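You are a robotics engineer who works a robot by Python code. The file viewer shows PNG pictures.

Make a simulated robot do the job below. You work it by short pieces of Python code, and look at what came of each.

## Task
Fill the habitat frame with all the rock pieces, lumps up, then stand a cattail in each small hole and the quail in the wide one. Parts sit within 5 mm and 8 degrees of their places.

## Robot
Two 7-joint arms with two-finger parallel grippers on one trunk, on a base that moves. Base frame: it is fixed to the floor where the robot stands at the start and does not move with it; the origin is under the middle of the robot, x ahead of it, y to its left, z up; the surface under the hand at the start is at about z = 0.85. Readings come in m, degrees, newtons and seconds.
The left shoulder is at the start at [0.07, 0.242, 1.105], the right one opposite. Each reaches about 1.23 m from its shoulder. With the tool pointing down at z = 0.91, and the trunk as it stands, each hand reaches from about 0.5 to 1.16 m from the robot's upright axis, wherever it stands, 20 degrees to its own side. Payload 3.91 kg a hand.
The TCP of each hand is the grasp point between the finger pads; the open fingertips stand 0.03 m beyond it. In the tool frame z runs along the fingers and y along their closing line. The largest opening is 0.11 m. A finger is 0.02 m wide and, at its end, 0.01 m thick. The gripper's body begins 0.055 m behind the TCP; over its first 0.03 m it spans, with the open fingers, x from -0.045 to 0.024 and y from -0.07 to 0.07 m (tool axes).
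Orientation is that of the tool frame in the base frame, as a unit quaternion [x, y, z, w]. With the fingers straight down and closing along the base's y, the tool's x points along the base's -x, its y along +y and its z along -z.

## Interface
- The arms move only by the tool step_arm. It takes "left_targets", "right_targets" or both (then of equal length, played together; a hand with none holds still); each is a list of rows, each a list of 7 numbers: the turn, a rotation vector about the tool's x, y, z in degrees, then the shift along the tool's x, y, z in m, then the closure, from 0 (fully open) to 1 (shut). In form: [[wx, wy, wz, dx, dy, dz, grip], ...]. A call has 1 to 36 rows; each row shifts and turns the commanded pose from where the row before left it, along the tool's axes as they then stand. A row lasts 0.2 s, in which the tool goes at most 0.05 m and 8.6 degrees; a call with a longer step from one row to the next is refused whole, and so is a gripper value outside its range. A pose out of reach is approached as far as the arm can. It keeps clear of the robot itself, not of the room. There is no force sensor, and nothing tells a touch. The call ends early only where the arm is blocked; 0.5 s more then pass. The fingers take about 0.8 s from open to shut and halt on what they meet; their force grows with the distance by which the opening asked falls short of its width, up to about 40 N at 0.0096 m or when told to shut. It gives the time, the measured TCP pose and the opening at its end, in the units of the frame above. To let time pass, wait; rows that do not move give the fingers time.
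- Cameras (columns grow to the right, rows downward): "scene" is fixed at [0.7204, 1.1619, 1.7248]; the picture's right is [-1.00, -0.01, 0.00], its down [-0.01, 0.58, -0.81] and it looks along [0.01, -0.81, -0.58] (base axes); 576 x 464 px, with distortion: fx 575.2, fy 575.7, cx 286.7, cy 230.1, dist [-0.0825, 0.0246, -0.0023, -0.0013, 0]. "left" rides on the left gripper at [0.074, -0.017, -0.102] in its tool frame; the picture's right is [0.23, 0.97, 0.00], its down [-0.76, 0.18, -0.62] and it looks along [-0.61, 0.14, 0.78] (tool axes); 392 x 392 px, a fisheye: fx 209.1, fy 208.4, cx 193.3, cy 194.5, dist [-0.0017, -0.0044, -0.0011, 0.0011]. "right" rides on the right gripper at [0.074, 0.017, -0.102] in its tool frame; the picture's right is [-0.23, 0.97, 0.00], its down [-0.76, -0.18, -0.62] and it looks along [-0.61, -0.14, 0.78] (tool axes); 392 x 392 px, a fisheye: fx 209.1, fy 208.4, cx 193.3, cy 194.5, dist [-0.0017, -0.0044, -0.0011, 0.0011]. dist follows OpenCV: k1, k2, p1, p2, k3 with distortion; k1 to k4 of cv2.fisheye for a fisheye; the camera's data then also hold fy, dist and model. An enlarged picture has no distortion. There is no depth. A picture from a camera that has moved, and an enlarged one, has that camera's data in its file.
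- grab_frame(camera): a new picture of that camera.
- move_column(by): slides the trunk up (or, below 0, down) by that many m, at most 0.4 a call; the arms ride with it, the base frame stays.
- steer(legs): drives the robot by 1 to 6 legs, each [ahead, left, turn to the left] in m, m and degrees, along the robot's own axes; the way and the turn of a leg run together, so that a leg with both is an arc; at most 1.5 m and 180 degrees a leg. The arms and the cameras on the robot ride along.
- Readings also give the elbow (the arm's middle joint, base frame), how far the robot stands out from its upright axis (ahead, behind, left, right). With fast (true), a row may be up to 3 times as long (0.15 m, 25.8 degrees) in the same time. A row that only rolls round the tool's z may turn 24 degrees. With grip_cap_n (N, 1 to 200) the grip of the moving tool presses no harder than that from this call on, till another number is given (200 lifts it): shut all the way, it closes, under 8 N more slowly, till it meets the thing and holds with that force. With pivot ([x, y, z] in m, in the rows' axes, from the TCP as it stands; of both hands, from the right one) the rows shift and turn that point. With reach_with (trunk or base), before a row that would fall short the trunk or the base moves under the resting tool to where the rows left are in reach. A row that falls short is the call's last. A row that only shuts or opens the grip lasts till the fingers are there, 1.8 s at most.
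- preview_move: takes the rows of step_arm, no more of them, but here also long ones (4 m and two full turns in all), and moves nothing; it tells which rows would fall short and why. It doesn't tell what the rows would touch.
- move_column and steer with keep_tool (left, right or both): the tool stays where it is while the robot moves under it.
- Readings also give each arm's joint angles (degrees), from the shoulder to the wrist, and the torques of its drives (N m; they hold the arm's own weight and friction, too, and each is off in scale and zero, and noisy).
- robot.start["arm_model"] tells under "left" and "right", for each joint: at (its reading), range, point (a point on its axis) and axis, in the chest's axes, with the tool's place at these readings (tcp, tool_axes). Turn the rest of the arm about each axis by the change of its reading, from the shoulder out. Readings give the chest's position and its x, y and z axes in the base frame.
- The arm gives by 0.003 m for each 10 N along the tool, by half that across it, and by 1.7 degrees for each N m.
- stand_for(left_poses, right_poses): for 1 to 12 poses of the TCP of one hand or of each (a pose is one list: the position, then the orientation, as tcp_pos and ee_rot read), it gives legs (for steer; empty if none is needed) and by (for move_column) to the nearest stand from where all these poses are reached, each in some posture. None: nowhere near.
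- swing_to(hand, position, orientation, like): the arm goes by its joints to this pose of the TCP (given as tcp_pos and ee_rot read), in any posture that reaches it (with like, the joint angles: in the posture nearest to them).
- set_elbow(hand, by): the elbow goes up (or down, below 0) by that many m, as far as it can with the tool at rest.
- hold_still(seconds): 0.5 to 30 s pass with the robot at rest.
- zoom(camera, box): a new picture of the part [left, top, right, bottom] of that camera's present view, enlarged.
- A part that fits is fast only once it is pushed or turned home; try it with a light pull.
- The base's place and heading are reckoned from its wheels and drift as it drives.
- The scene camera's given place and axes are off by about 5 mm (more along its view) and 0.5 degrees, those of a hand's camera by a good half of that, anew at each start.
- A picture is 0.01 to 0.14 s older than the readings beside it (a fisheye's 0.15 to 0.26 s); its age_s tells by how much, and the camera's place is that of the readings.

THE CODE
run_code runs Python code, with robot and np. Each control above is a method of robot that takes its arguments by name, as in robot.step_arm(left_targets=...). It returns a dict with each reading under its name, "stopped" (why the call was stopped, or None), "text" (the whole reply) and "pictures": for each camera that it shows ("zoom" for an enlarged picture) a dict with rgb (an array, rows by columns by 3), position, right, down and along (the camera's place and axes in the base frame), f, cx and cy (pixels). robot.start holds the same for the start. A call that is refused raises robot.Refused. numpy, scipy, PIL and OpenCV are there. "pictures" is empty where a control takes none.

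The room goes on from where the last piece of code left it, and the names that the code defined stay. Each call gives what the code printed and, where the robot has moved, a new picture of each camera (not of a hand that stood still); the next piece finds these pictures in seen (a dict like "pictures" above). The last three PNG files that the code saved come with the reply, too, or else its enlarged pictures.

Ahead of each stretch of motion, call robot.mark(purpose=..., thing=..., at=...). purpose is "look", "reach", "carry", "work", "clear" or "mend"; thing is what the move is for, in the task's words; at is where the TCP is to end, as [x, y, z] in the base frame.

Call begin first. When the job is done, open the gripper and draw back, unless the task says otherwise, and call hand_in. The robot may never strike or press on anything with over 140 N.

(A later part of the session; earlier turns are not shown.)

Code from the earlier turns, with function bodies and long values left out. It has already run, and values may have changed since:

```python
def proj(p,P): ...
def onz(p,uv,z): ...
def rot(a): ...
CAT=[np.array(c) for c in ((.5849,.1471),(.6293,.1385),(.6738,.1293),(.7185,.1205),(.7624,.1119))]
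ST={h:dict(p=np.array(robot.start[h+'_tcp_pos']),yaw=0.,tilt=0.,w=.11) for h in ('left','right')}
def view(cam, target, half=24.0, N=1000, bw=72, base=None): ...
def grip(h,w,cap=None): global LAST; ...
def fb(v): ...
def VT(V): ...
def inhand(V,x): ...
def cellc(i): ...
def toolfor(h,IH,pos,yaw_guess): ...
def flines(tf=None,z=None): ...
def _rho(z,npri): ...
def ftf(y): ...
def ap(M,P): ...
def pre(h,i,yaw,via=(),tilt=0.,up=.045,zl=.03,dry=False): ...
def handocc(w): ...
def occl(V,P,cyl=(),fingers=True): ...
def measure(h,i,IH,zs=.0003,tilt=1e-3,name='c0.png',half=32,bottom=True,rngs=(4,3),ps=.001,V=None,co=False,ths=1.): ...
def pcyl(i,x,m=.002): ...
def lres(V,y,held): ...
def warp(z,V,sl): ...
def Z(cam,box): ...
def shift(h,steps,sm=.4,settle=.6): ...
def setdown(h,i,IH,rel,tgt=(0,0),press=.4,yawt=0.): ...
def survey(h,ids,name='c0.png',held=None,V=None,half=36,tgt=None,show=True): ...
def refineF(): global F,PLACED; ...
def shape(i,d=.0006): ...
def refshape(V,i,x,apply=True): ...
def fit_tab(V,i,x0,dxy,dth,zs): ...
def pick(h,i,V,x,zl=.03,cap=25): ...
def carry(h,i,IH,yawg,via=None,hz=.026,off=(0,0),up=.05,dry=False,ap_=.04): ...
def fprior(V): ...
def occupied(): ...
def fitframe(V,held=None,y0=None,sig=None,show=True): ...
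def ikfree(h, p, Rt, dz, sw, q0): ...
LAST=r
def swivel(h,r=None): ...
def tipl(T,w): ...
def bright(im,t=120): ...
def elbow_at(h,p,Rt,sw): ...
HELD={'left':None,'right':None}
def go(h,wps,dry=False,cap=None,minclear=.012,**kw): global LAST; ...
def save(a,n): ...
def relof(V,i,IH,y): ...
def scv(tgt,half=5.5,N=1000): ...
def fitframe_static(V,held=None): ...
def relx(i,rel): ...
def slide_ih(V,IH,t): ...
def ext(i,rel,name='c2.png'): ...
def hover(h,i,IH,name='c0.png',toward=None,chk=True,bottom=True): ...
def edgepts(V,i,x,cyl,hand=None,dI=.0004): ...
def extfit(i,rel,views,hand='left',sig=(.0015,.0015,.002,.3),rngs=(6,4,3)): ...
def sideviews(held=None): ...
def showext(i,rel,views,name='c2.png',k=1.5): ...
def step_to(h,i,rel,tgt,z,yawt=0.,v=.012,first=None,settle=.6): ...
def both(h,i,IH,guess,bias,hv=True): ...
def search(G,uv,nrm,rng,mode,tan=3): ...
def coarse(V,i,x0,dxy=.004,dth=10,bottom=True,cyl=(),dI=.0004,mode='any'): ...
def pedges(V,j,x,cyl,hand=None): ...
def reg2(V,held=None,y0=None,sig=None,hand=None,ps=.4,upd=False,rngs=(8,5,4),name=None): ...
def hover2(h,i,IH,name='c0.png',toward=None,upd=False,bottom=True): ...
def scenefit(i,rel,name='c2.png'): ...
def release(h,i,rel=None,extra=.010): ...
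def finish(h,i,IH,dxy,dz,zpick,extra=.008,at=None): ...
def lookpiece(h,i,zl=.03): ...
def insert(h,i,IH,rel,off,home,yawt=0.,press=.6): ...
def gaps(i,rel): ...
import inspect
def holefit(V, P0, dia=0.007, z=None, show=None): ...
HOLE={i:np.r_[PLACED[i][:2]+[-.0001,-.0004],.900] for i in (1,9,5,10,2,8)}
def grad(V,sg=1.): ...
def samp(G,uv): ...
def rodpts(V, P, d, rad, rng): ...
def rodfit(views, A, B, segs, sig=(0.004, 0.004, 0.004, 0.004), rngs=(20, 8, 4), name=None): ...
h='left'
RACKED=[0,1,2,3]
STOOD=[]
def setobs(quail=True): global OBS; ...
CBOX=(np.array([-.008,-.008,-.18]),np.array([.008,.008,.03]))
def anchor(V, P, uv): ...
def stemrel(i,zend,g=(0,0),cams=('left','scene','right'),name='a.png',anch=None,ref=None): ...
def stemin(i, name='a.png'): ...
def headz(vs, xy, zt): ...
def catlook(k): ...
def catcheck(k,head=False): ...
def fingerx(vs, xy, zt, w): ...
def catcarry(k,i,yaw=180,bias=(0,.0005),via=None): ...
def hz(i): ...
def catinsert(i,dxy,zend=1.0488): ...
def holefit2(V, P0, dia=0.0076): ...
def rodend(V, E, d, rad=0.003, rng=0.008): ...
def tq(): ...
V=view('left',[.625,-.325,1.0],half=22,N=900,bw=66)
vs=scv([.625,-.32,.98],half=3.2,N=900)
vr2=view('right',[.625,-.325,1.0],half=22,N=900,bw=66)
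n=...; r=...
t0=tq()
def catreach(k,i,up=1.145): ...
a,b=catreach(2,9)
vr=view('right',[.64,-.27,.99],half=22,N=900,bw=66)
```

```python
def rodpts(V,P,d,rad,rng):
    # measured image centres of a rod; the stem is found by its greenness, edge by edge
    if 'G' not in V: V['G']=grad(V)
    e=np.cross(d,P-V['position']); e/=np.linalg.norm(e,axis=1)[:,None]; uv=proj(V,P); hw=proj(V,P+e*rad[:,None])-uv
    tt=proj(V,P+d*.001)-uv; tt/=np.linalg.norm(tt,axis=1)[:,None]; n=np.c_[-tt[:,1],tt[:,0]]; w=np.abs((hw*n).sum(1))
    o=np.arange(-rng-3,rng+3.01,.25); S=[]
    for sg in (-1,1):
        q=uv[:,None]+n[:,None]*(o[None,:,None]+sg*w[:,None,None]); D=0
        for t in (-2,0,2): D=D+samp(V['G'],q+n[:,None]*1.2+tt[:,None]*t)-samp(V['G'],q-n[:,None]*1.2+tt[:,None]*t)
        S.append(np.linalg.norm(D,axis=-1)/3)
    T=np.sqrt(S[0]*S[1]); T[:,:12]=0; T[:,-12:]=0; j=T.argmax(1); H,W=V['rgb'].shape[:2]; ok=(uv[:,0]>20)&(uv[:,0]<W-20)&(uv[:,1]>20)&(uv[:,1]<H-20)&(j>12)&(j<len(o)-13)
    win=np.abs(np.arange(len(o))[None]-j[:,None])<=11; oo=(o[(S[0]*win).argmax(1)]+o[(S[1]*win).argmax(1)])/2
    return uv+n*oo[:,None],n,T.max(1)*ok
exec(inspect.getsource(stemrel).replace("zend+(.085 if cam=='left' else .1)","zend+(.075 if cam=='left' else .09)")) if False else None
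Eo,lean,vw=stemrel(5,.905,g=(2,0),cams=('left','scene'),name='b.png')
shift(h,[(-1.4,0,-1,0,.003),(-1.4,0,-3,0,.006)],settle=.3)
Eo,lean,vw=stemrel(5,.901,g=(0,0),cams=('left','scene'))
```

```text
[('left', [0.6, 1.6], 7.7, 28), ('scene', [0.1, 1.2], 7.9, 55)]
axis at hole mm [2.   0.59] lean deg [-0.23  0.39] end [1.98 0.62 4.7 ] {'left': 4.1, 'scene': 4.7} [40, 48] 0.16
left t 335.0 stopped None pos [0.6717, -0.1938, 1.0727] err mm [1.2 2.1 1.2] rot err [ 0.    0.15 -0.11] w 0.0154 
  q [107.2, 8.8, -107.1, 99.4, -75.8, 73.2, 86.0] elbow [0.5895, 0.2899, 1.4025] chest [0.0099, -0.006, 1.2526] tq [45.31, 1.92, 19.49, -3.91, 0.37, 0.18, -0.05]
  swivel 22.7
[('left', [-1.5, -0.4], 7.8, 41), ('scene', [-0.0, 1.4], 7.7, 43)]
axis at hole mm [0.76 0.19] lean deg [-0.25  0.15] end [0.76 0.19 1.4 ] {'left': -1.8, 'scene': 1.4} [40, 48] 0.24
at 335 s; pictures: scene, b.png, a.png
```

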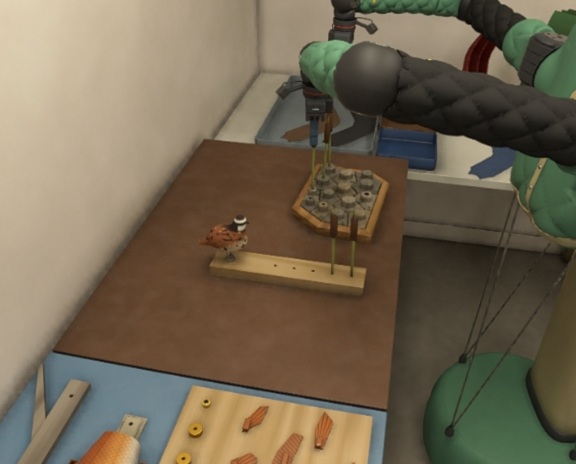

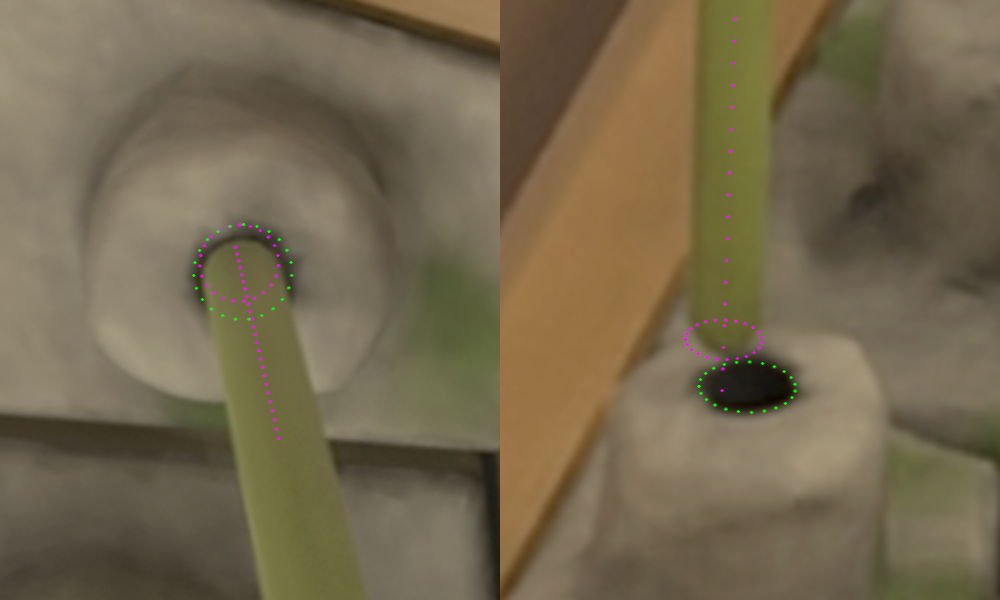

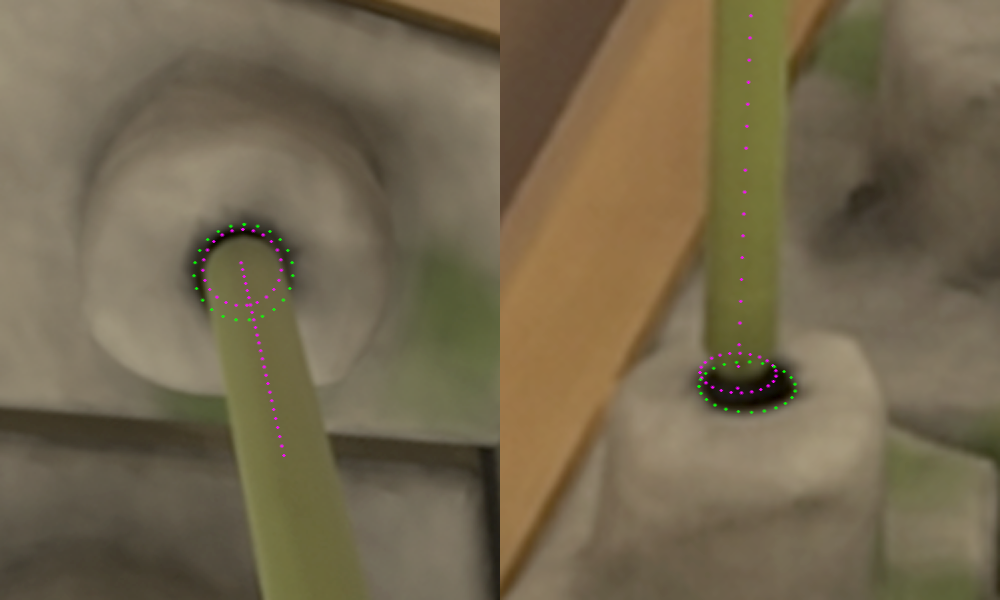

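```python
def catinsert(i,dxy,gap,zend=1.0492):
    t0=tq(); shift(h,[(*dxy,-min(gap,1.)*.6,0,.003),(*dxy,-gap-4.5,0,.008)],settle=.1); d=tq()-t0; print('torque change',np.round(d,2))
    if d[0]+d[2]<-2.5: stemin(i); raise RuntimeError('the stem is caught on the rim')
    robot.mark(purpose='work',thing='cattail',at=[*map(float,ST[h]['p'][:2]),zend]); dz=(zend-ST[h]['p'][2])*1000
    shift(h,[(0,0,dz+5,0,.02),(0,0,dz,0,.01)],settle=.2); print('torque change',np.round(tq()-t0,2),'head bottom',hz(i),'(1.0055 is home)'); stemin(i)
catinsert(5,(-.7,0),1.4)
```

```text
left t 336.7 stopped None pos [0.6713, -0.1941, 1.0663] err mm [1.5 1.8 0.7] rot err [ 0.    0.26 -0.23] w 0.0154 
  q [106.8, 8.6, -107.4, 99.4, -76.2, 72.9, 86.1] elbow [0.5908, 0.2904, 1.3973] chest [0.0099, -0.0062, 1.2526] tq [46.22, 2.89, 19.84, -3.38, 0.31, 0.02, -0.02]
  swivel 22.3
torque change [ 0.91  0.97  0.35  0.53 -0.06 -0.16  0.03]
left t 338.6 stopped None pos [0.6694, -0.1951, 1.0532] err mm [-0.4  0.8  4. ] rot err [ 0.12  0.15 -0.11] w 0.0154 
  q [106.0, 8.4, -108.0, 99.3, -77.1, 72.2, 86.5] elbow [0.5933, 0.2848, 1.3907] chest [0.0101, -0.0064, 1.2519] tq [41.05, 0.96, 16.74, -2.45, 0.36, 0.07, -0.07]
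  swivel 22.6
torque change [-4.26 -0.96 -2.75  1.46 -0.01 -0.11 -0.02] head bottom [1.0059 1.0203 0.0144] (1.0055 is home)
at 339 s; pictures: scene, left, a.png
```

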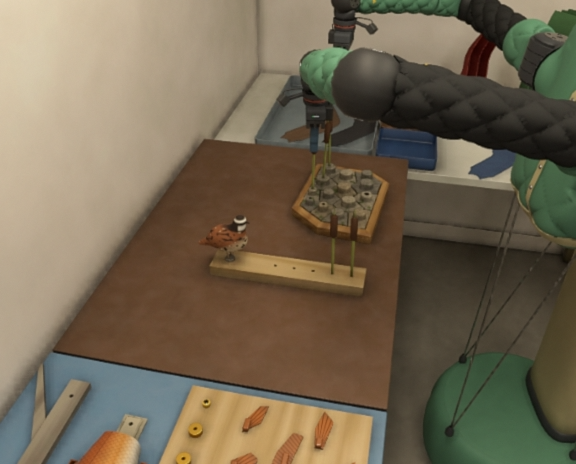

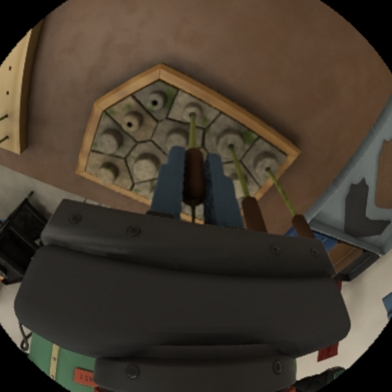

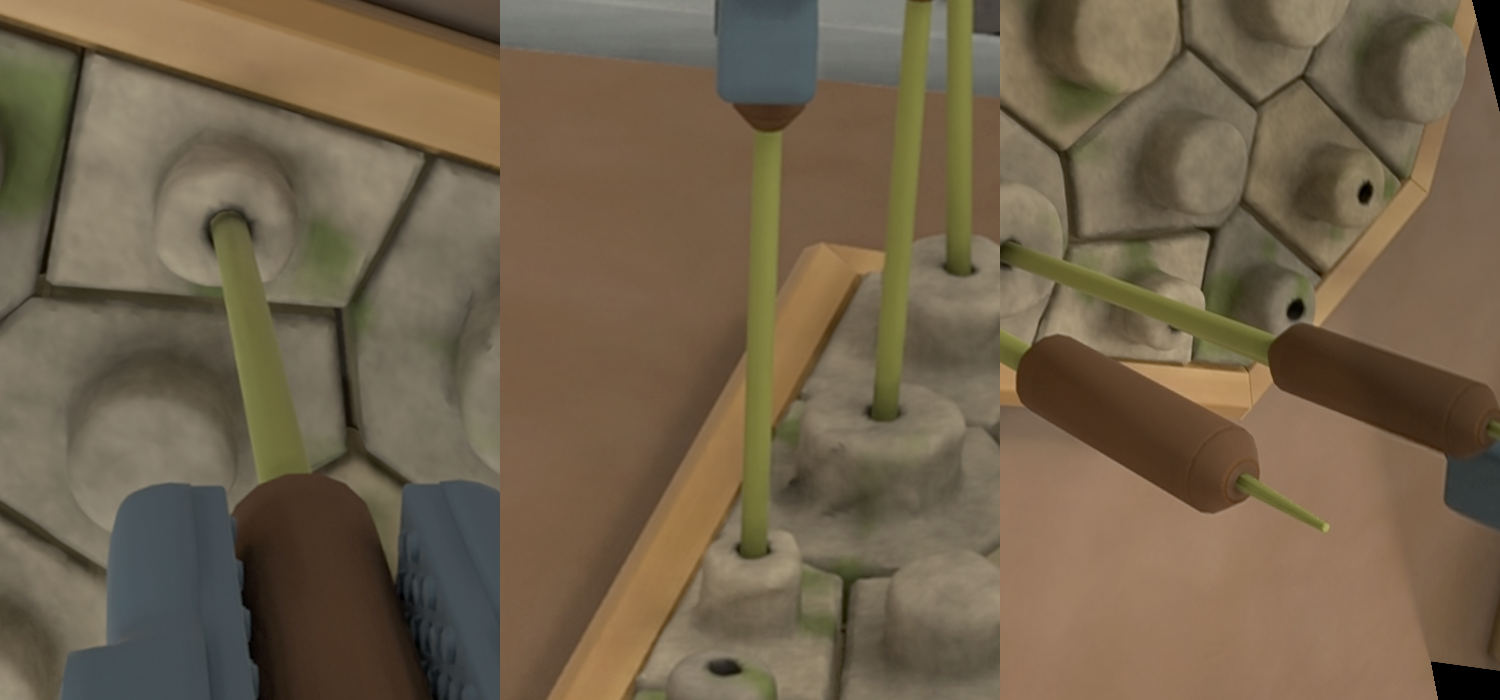

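```python
a,b=catreach(1,5)
def stood(i,cams=('right','scene'),name='b.png'):
    c=HOLE[i]; vw=[];sg=[]
    for cam in cams:
        V_=scv(c+[0,0,.085],half=3.6,N=900) if cam=='scene' else view(cam,c+[0,0,.09],half=16,N=900,bw=66); vw.append(V_); sg.append([(.905,.995,.003),(1.015,1.05,.008)])
    a,b,n,r=rodfit(vw,c.copy(),c+[0,0,.14],sg,sig=(.001,.001,.006,.006),rngs=(28,10,4),name=name); print(i,'foot',np.round((a-c)*1000,1),'lean mm at head',np.round((b-a)*1000,1),n,r); return a,b
vl=view('left',[.66,-.2,.98],half=18,N=800,bw=66); vr=view('right',[.66,-.22,.99],half=18,N=800,bw=66); save(np.hstack([vl['rgb'],vr['rgb']]),'b.png')
```

```text
scene [0.6298 0.1385 0.875 ] [  2.8  -0.  135. ] [69] 0.12
left t 339.6 stopped None pos [0.67, -0.1954, 1.0498] err mm [0.2 0.5 0.6] rot err [ 0.12  0.15 -0.11] w 0.0425 
  q [105.9, 8.4, -108.1, 99.4, -77.2, 72.1, 86.5] elbow [0.5917, 0.2856, 1.386] chest [0.0106, -0.0067, 1.2518] tq [45.5, 2.47, 19.59, -3.46, 0.34, 0.18, -0.08]
rows 21 clear [0.012 0.309 1.   ] at rows [0 0 0] every row is in reach
left t 344.4 stopped None pos [0.6335, 0.1383, 1.0263] err mm [0.6 0.8 1.3] rot err [ 0.11 -0.11 -0.11] w 0.0401 
  q [107.8, 44.1, -114.7, 122.8, -86.2, 73.0, 75.4] elbow [0.4667, 0.5958, 1.3612] chest [0.01, -0.0036, 1.2517] tq [37.14, -5.27, 18.4, 0.02, 0.36, 0.09, -0.08]
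  swivel 17.1
foot [0.6299 0.1391 0.875 ] lean mm [  2.9   3.1 135. ] [35, 46] 0.12 foot by hand cam - tcp [  -3.4   -0.4 -145.4]
at 344 s; pictures: scene, left, a.png, b.png
```

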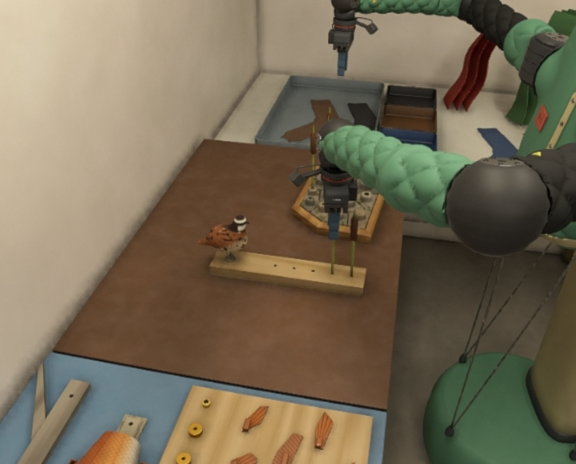

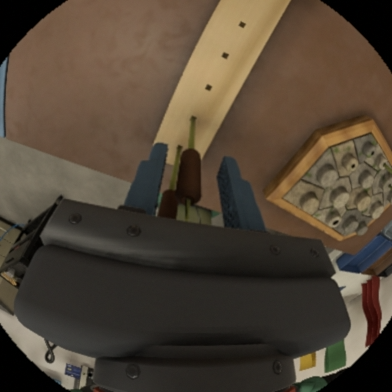

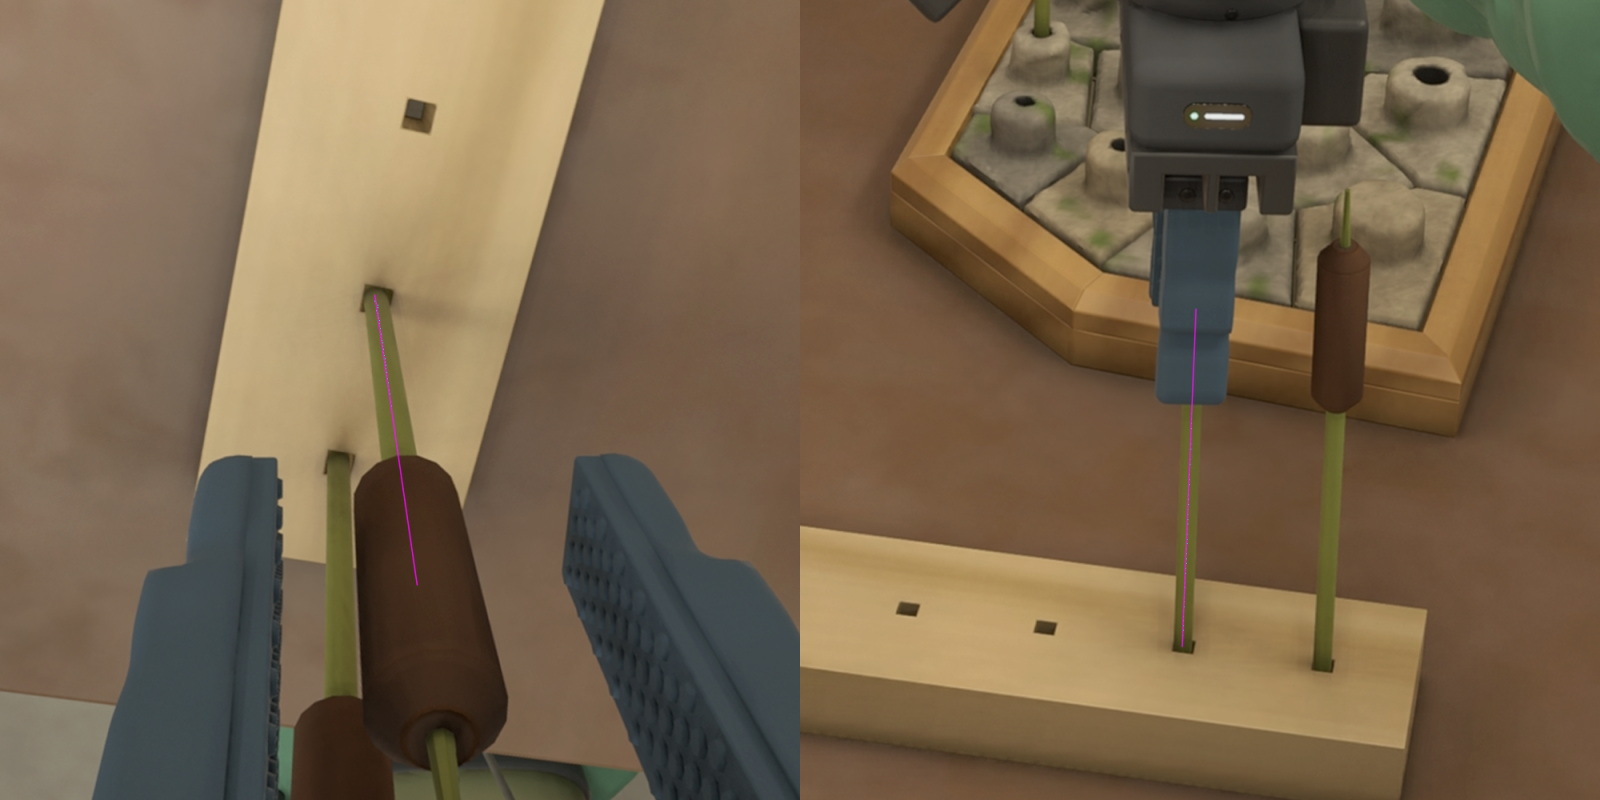

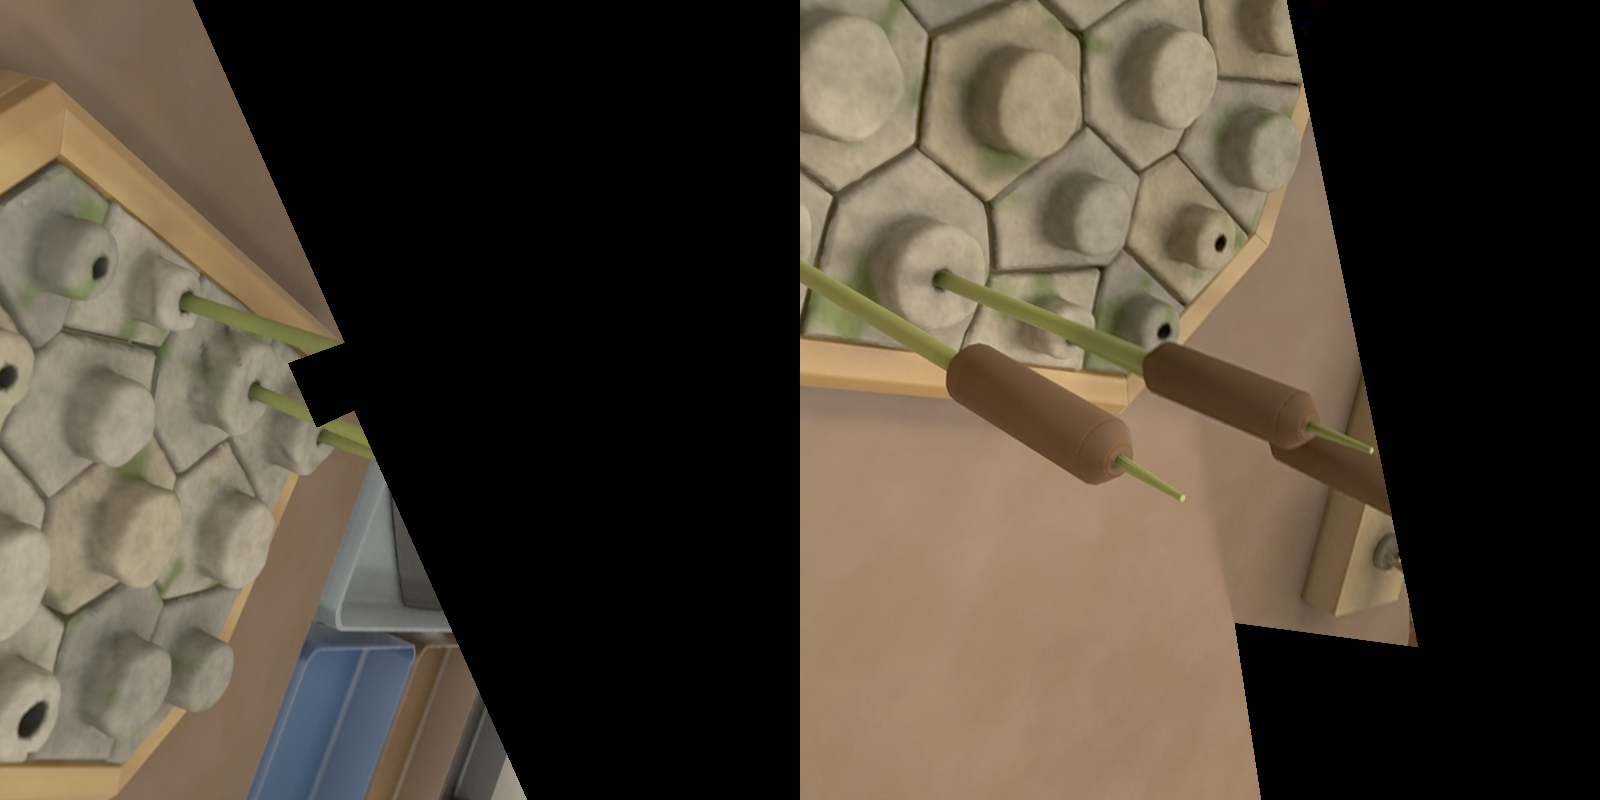

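```python
vs=scv(HOLE[5]+[0,0,.085],half=3.6,N=900); c=HOLE[5]
a,b,n,r=rodfit([vs],c.copy(),c+[0,0,.14],[[(.905,.995,.003),(1.015,1.05,.008)]],sig=(.001,.0003,.006,.0003),rngs=(28,10,4),name='b.png'); print(np.round((b-a)*1000,1),n,r,'head bottom',headz(vs,(a+(b-a)*.75)[:2],1.053))
catcarry(1,10,yaw=208,bias=(-.0005,.0003))
Eo,lean,vw=stemrel(10,.906,g=(0,0),cams=('left','scene','right'))
```

```text
[  1.7  -0.  140. ] [54] 0.35 head bottom [1.0067 1.023  0.0163]
left t 347.0 stopped None pos [0.6338, 0.1381, 1.0263] err mm [0.9 0.6 1.3] rot err [ 0.11  0.23 -0.23] w 0.0154 
  q [107.6, 44.1, -114.6, 122.6, -85.8, 73.1, 75.0] elbow [0.4672, 0.5935, 1.3669] chest [0.01, -0.0036, 1.2517] tq [36.61, -4.6, 17.49, 0.19, 0.35, 0.26, -0.08]
lean 1.37 off mm -2.2
rows 22 clear [0.016 0.331 0.029] at rows [17 15  0] every row is in reach
left t 351.4 stopped None pos [0.6799, -0.1439, 1.075] err mm [0.9 1.3 0.5] rot err [0.19 0.23 0.13] w 0.0154 
  q [108.8, 13.2, -108.9, 102.6, -76.1, 72.9, 112.4] elbow [0.5801, 0.3345, 1.4118] chest [0.0109, -0.0074, 1.2513] tq [45.1, 2.03, 19.4, -3.97, 0.3, 0.15, -0.07]
  swivel 23.3
[('left', [-0.1, -0.2], 7.6, 12), ('scene', [0.2, 0.1], 7.5, 35), ('right', [0.4, 0.8], 7.8, 48)]
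axis at hole mm [1.43 1.63] lean deg [ 0.15 -0.29] end [1.44 1.61 4.9 ] {'left': 2.8, 'scene': 4.9, 'right': 5.5} [40, 48, 47] 0.53
at 351 s; pictures: scene, left, b.png, a.png
```

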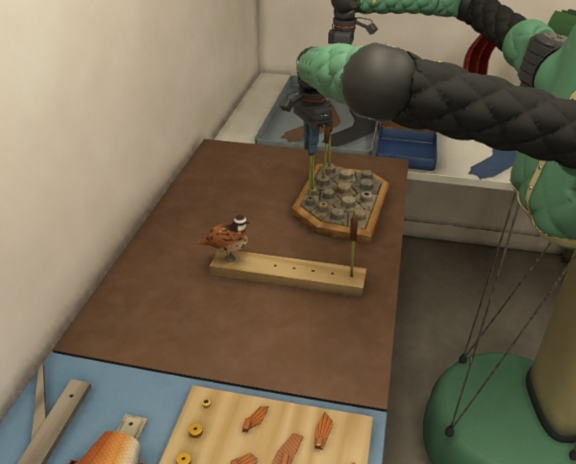

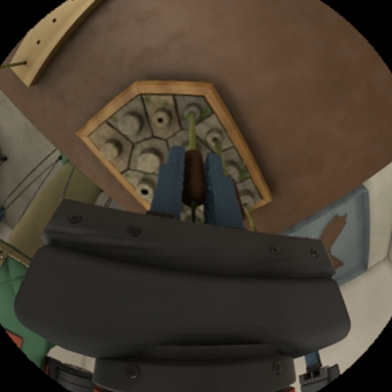

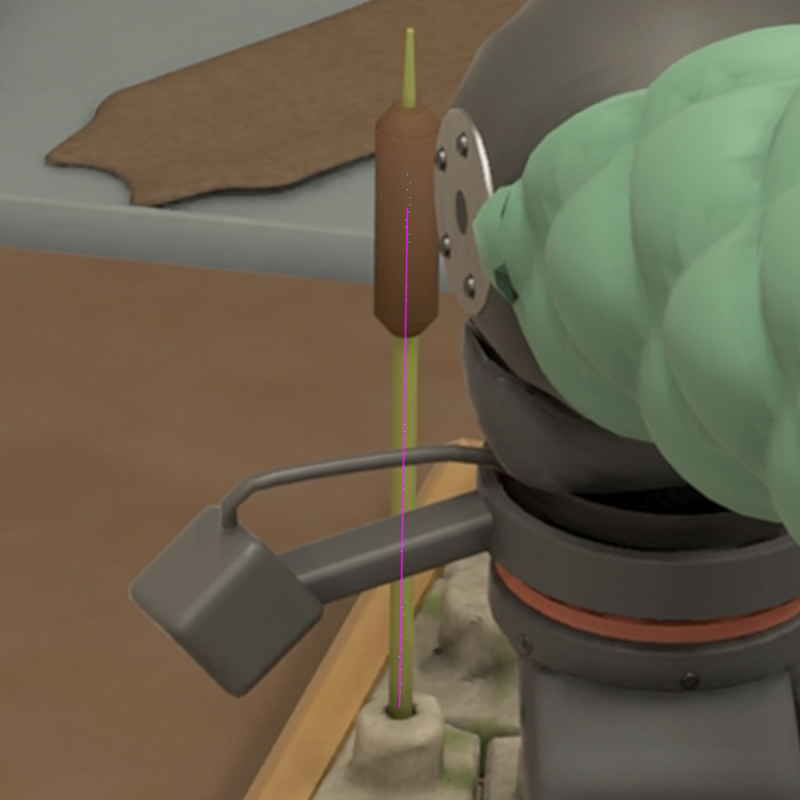

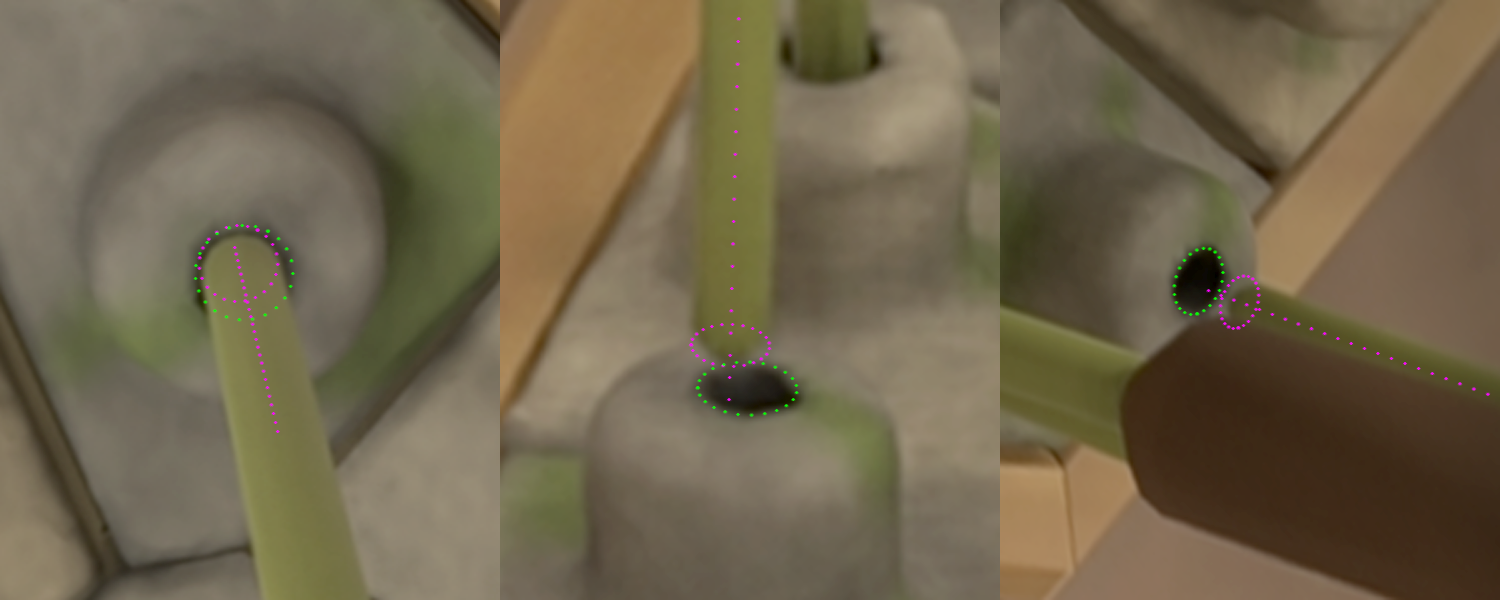

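```python
Eo,lean,vw=stemrel(10,.905,g=(1,1),cams=('left','scene'),name='b.png')
dx,dy=-Eo[0]*.85,-Eo[1]*.85
shift(h,[(dx,dy,-1,0,.003),(dx,dy,-3.2,0,.006)],settle=.3)
Eo,lean,vw=stemrel(10,.901,g=(0,0),cams=('left','scene'))
```

```text
[('left', [-0.1, -0.2], 7.6, 13), ('scene', [0.3, -0.0], 7.4, 37)]
axis at hole mm [1.23 1.45] lean deg [ 0.15 -0.26] end [1.24 1.43 4.7 ] {'left': 2.0, 'scene': 4.7} [40, 48] 0.25
left t 353.3 stopped None pos [0.6788, -0.145, 1.0722] err mm [0.9 1.5 0.9] rot err [0.19 0.23 0.13] w 0.0154 
  q [108.6, 13.1, -109.1, 102.6, -76.4, 72.7, 112.6] elbow [0.5799, 0.3295, 1.4088] chest [0.0109, -0.0074, 1.2513] tq [44.8, 1.48, 19.42, -3.57, 0.3, 0.11, -0.02]
  swivel 23.3
[('left', [0.5, -0.2], 7.6, 21), ('scene', [-0.2, 0.2], 7.6, 16)]
axis at hole mm [0.9  0.95] lean deg [ 0.11 -0.47] end [0.9  0.95 0.2 ] {'left': 1.4, 'scene': 0.2} [40, 48] 0.25
at 353 s; pictures: scene, left, b.png, a.png
```

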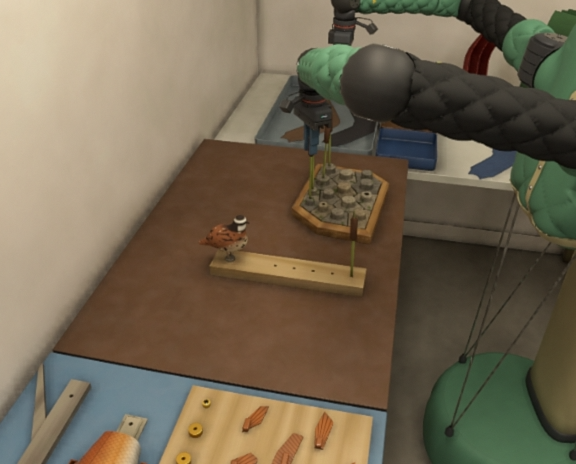

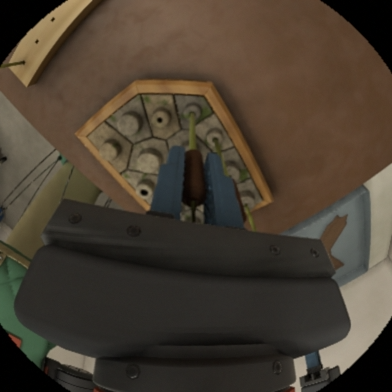

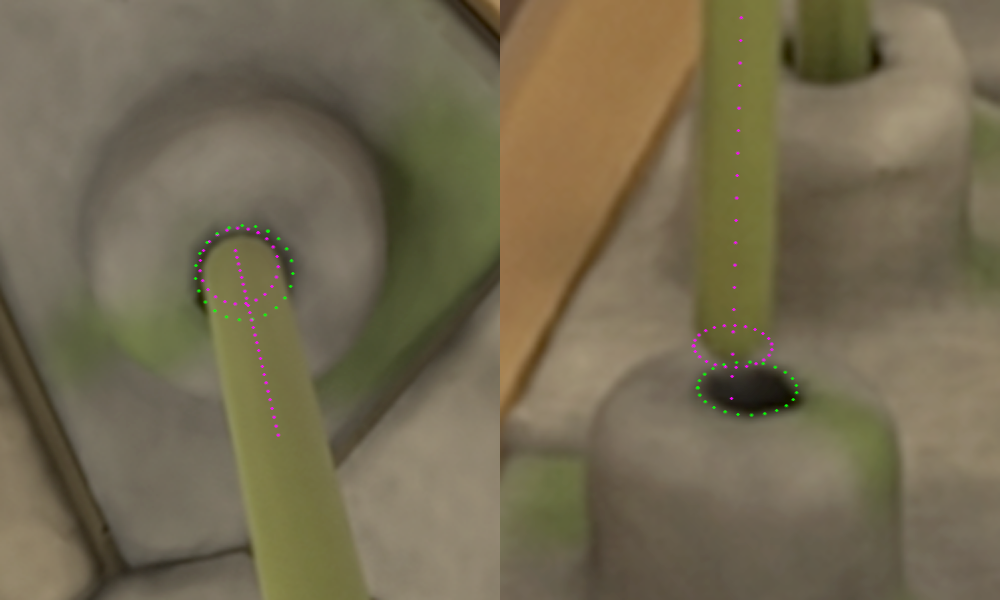

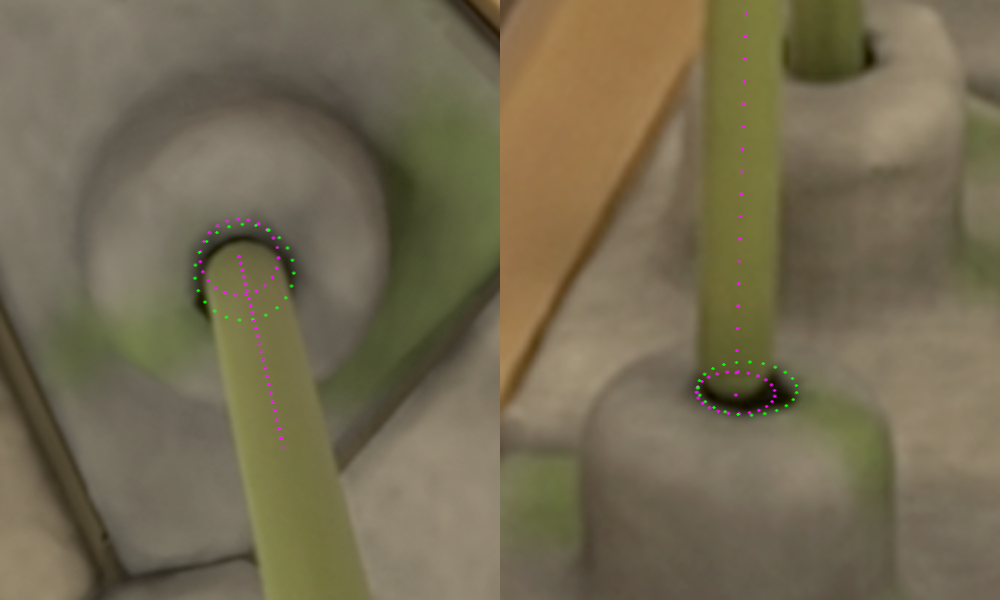

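```python
catinsert(10,(-.4,-.4),.8,zend=1.0495)
```

```text
left t 354.9 stopped None pos [0.678, -0.1471, 1.0658] err mm [ 0.5 -0.2 -0.2] rot err [0.16 0.34 0.13] w 0.0154 
  q [108.7, 12.7, -109.7, 102.6, -76.4, 72.0, 112.8] elbow [0.5821, 0.3284, 1.4121] chest [0.0109, -0.0073, 1.2514] tq [45.13, 1.09, 19.83, -3.69, 0.29, -0.04, 0.03]
  swivel 24.2
torque change [ 0.33 -0.39  0.41 -0.12 -0.01 -0.15  0.05]
left t 356.8 stopped None pos [0.6777, -0.1458, 1.0519] err mm [0.2 1.1 2.4] rot err [0.19 0.23 0.02] w 0.0154 
  q [107.8, 12.6, -110.3, 102.6, -77.3, 71.2, 112.9] elbow [0.5856, 0.326, 1.4028] chest [0.0096, -0.0057, 1.2503] tq [41.36, 0.66, 16.55, -2.53, 0.28, 0.19, -0.04]
  swivel 24.0
torque change [-3.44 -0.82 -2.87  1.04 -0.02  0.08 -0.02] head bottom [1.006 1.019 0.013] (1.0055 is home)
at 357 s; pictures: scene, left, a.png
```

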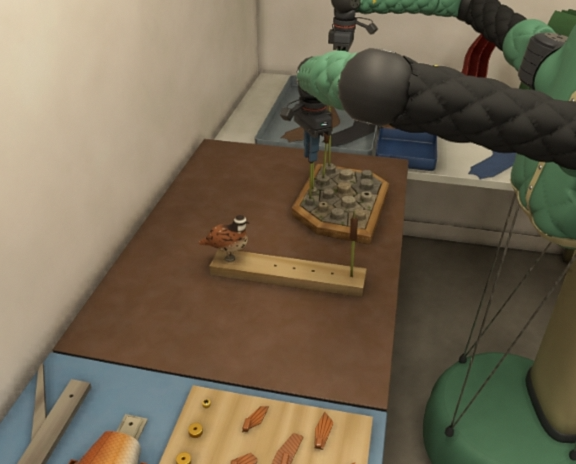

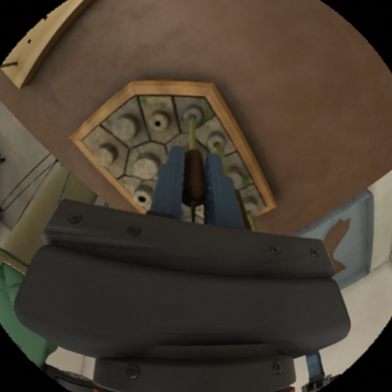

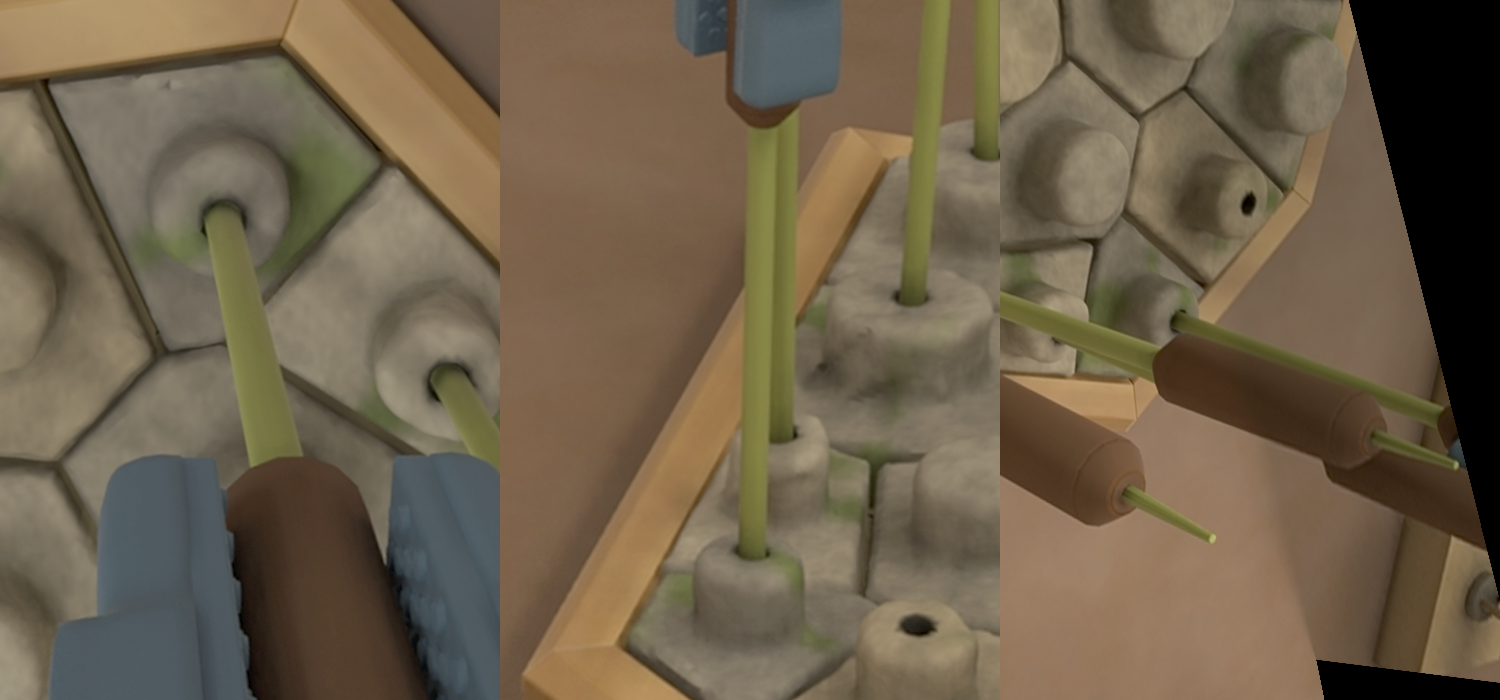

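```python
a,b=catreach(0,10)
```

```text
scene [0.5855 0.1471 0.875 ] [  4.4  -0.  135. ] [69] 0.12
left t 357.7 stopped None pos [0.6784, -0.1458, 1.0492] err mm [ 0.9  1.1 -0.3] rot err [0.3  0.26 0.02] w 0.0425 
  q [107.7, 12.6, -110.4, 102.6, -77.4, 71.2, 113.0] elbow [0.5807, 0.3275, 1.4019] chest [0.011, -0.0053, 1.2514] tq [44.98, 2.08, 19.41, -3.11, 0.3, 0.09, -0.08]
rows 21 clear [0.009 0.332 1.   ] at rows [0 0 0] every row is in reach
left t 362.8 stopped None pos [0.5917, 0.1484, 1.0238] err mm [ 1.5  2.3 -1.2] rot err [-0.11  0.    0.  ] w 0.0395 
  q [107.6, 46.8, -114.5, 128.2, -87.8, 73.4, 78.6] elbow [0.4495, 0.6141, 1.3581] chest [0.0094, -0.0029, 1.2527] tq [35.26, -5.26, 17.5, 0.93, 0.4, 0.18, -0.04]
  swivel 16.4
foot [0.5856 0.1479 0.875 ] lean mm [  4.6   3.5 135. ] [35, 46] 0.12 foot by hand cam - tcp [-6.00e+00  1.00e-01 -1.44e+02]
at 363 s; pictures: scene, left, a.png
```

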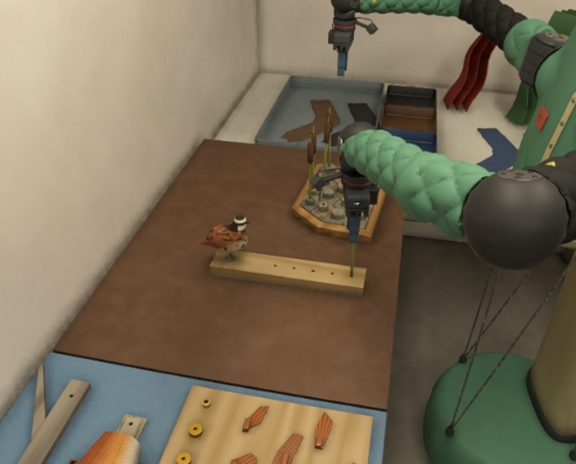

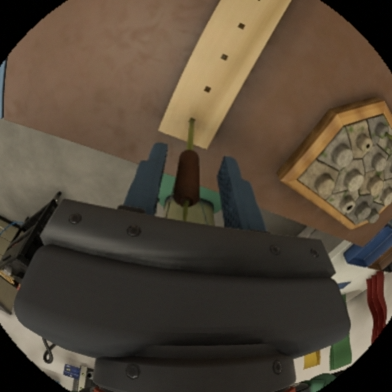

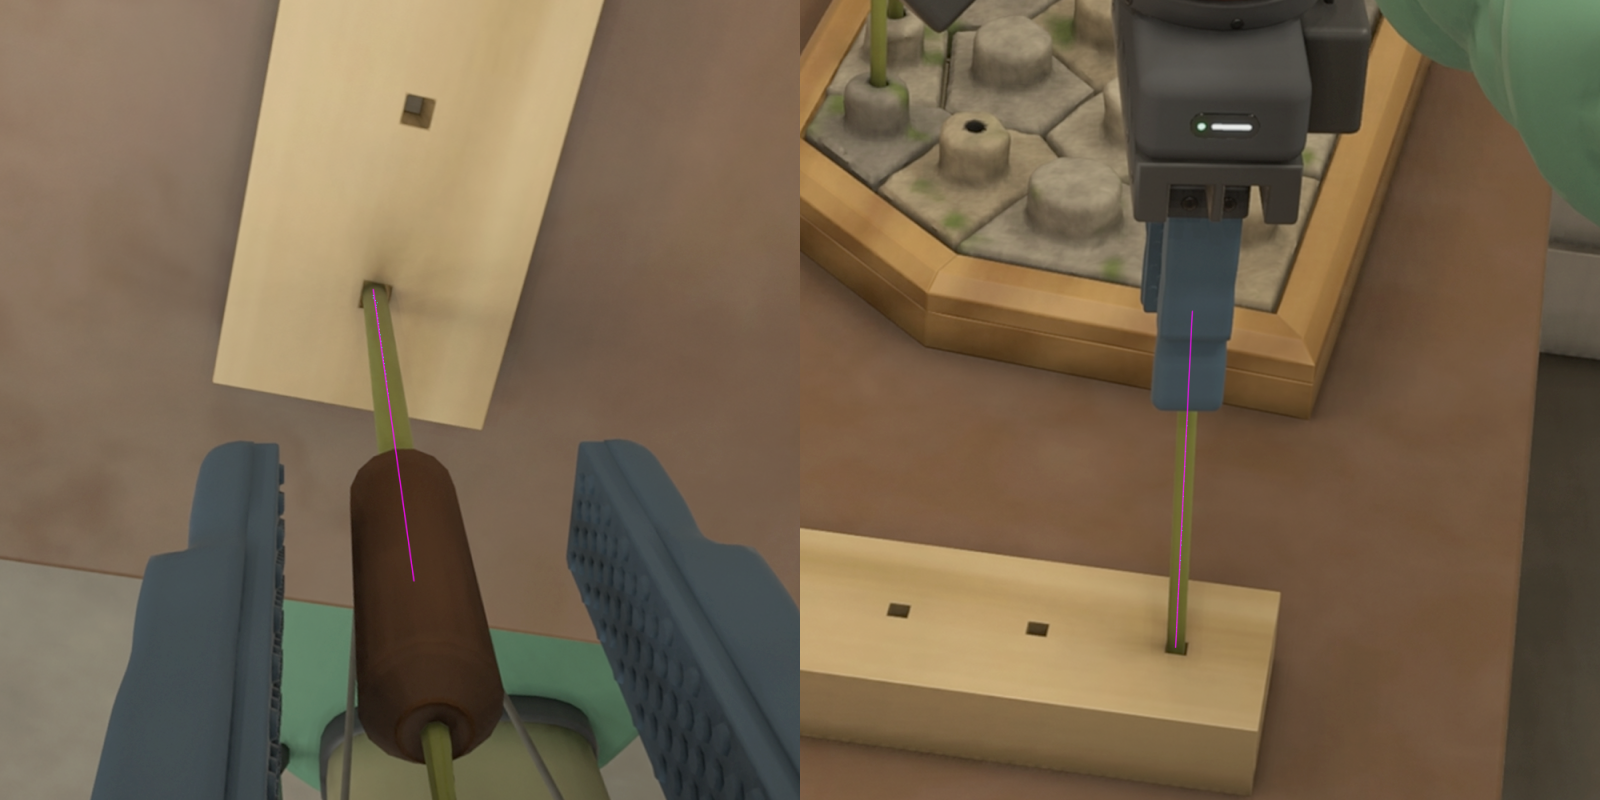

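```python
def catcarry(k,i,yaw=180,bias=(0,.0005),zh=1.0745):
    grip(h,0.,cap=8); assert .013<LAST[h+'_width']<.018; HELD[h]=CBOX
    c=CAT[k]; vs=scv([c[0],c[1],.97],half=4.5,N=900); p=ST[h]['p']
    a,b,n,r=rodfit([vs],np.r_[c[:2],.875],np.r_[c[0]+.002,c[1],1.01],[[(.88,.972,.003)]],sig=(.004,.0003,.004,.0003)); lean=np.degrees((b[0]-a[0])/.135)
    off=b[0]-fingerx(vs,b,p[2],.016); print('lean',round(lean,2),'off mm',round(off*1000,2)); assert abs(off)<.005 and abs(lean)<2.8
    tg=np.r_[HOLE[i][:2]+bias-rot(np.radians(yaw-180))@[off,0],zh]; u=(p-tg)*[1,1,0]; u/=np.linalg.norm(u)
    W=[dict(p=p+[.0008,0,.028],v=.05),dict(p=p+[.001,0,.055],v=.1),dict(p=p+[0,-.05,.08],v=.16),dict(p=tg+u*.025+[0,0,.025],tilt=lean,yaw=yaw,v=.2),dict(p=tg+[0,0,.016],v=.08),dict(p=tg,v=.035),dict(t=.8)]
    go(h,W,dry=True,minclear=.008); robot.mark(purpose='carry',thing='cattail',at=(tg-[0,0,.024]).tolist()); go(h,W)
catcarry(0,2,bias=(-.0012,0),zh=1.0725)
Eo,lean,vw=stemrel(2,.906,g=(0,0),cams=('left','scene','right'))
```

```text
left t 364.8 stopped None pos [0.5903, 0.1486, 1.0262] err mm [0.1 2.5 1.2] rot err [ 0.34 -0.    0.11] w 0.0156 
  q [107.7, 46.6, -114.5, 128.2, -87.7, 73.6, 78.8] elbow [0.4517, 0.6159, 1.3592] chest [0.0093, -0.0029, 1.2527] tq [34.89, -4.96, 17.54, 0.41, 0.3, 0.11, -0.08]
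lean 1.97 off mm -2.45
rows 22 clear [0.014 0.351 0.024] at rows [16 15 15] every row is in reach
left t 369.5 stopped None pos [0.6458, -0.1167, 1.0721] err mm [ 1.7  1.3 -0.4] rot err [0.11 0.03 0.  ] w 0.0155 
  q [107.3, 17.2, -106.9, 109.6, -80.3, 73.8, 88.9] elbow [0.5747, 0.3697, 1.4024] chest [0.0105, -0.005, 1.2532] tq [43.36, 0.35, 19.36, -2.72, 0.23, 0.08, -0.05]
  swivel 20.9
[('left', [0.1, -0.0], 7.7, 28), ('scene', [0.1, -0.3], 7.5, 16), ('right', [0.4, 2.1], 7.6, 44)]
axis at hole mm [1.15 0.33] lean deg [-0.13  0.07] end [1.14 0.33 1.8 ] {'left': 3.3, 'scene': 1.8, 'right': 2.0} [40, 47, 29] 0.37
at 370 s; pictures: scene, left, a.png
```

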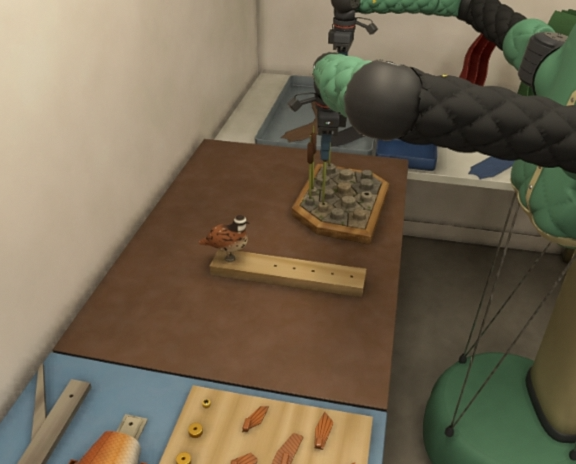

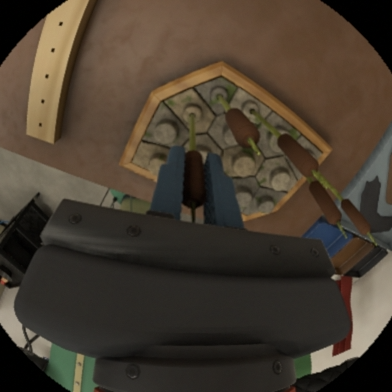

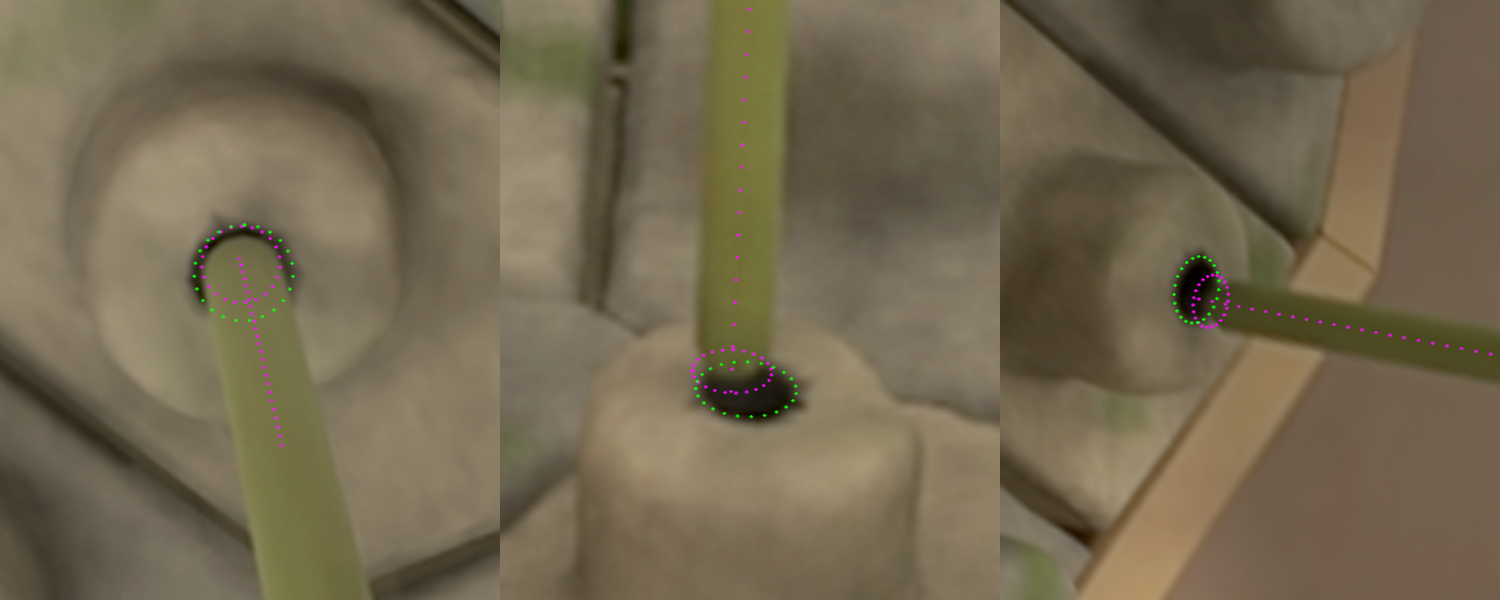

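```python
shift(h,[(-1.,-.2,-.8,0,.003)],settle=.3)
Eo,lean,vw=stemrel(2,.901,g=(0,0),cams=('left','scene','right'),name='b.png')
if np.hypot(*Eo[:2])<.9: catinsert(2,(-Eo[0]*.6-.2,-Eo[1]*.5),max(Eo[2],.5),zend=1.0492)
```

```text
left t 370.8 stopped None pos [0.6444, -0.1161, 1.073] err mm [1.3 2.1 1.3] rot err [0.11 0.03 0.  ] w 0.0155 
  q [107.2, 17.2, -106.9, 109.6, -80.3, 73.8, 88.9] elbow [0.5766, 0.3698, 1.3984] chest [0.0105, -0.005, 1.2532] tq [43.69, 1.01, 19.51, -2.53, 0.3, 0.14, -0.03]
  swivel 20.2
[('left', [0.3, 0.2], 7.7, 11), ('scene', [0.1, -0.3], 7.5, 15), ('right', [0.5, 1.9], 7.5, 46)]
axis at hole mm [1.32 0.08] lean deg [-0.17  0.  ] end [1.32 0.08 1.2 ] {'left': 0.0, 'scene': 1.2, 'right': 1.4} [40, 46, 32] 0.38
at 371 s; pictures: scene, b.png
```

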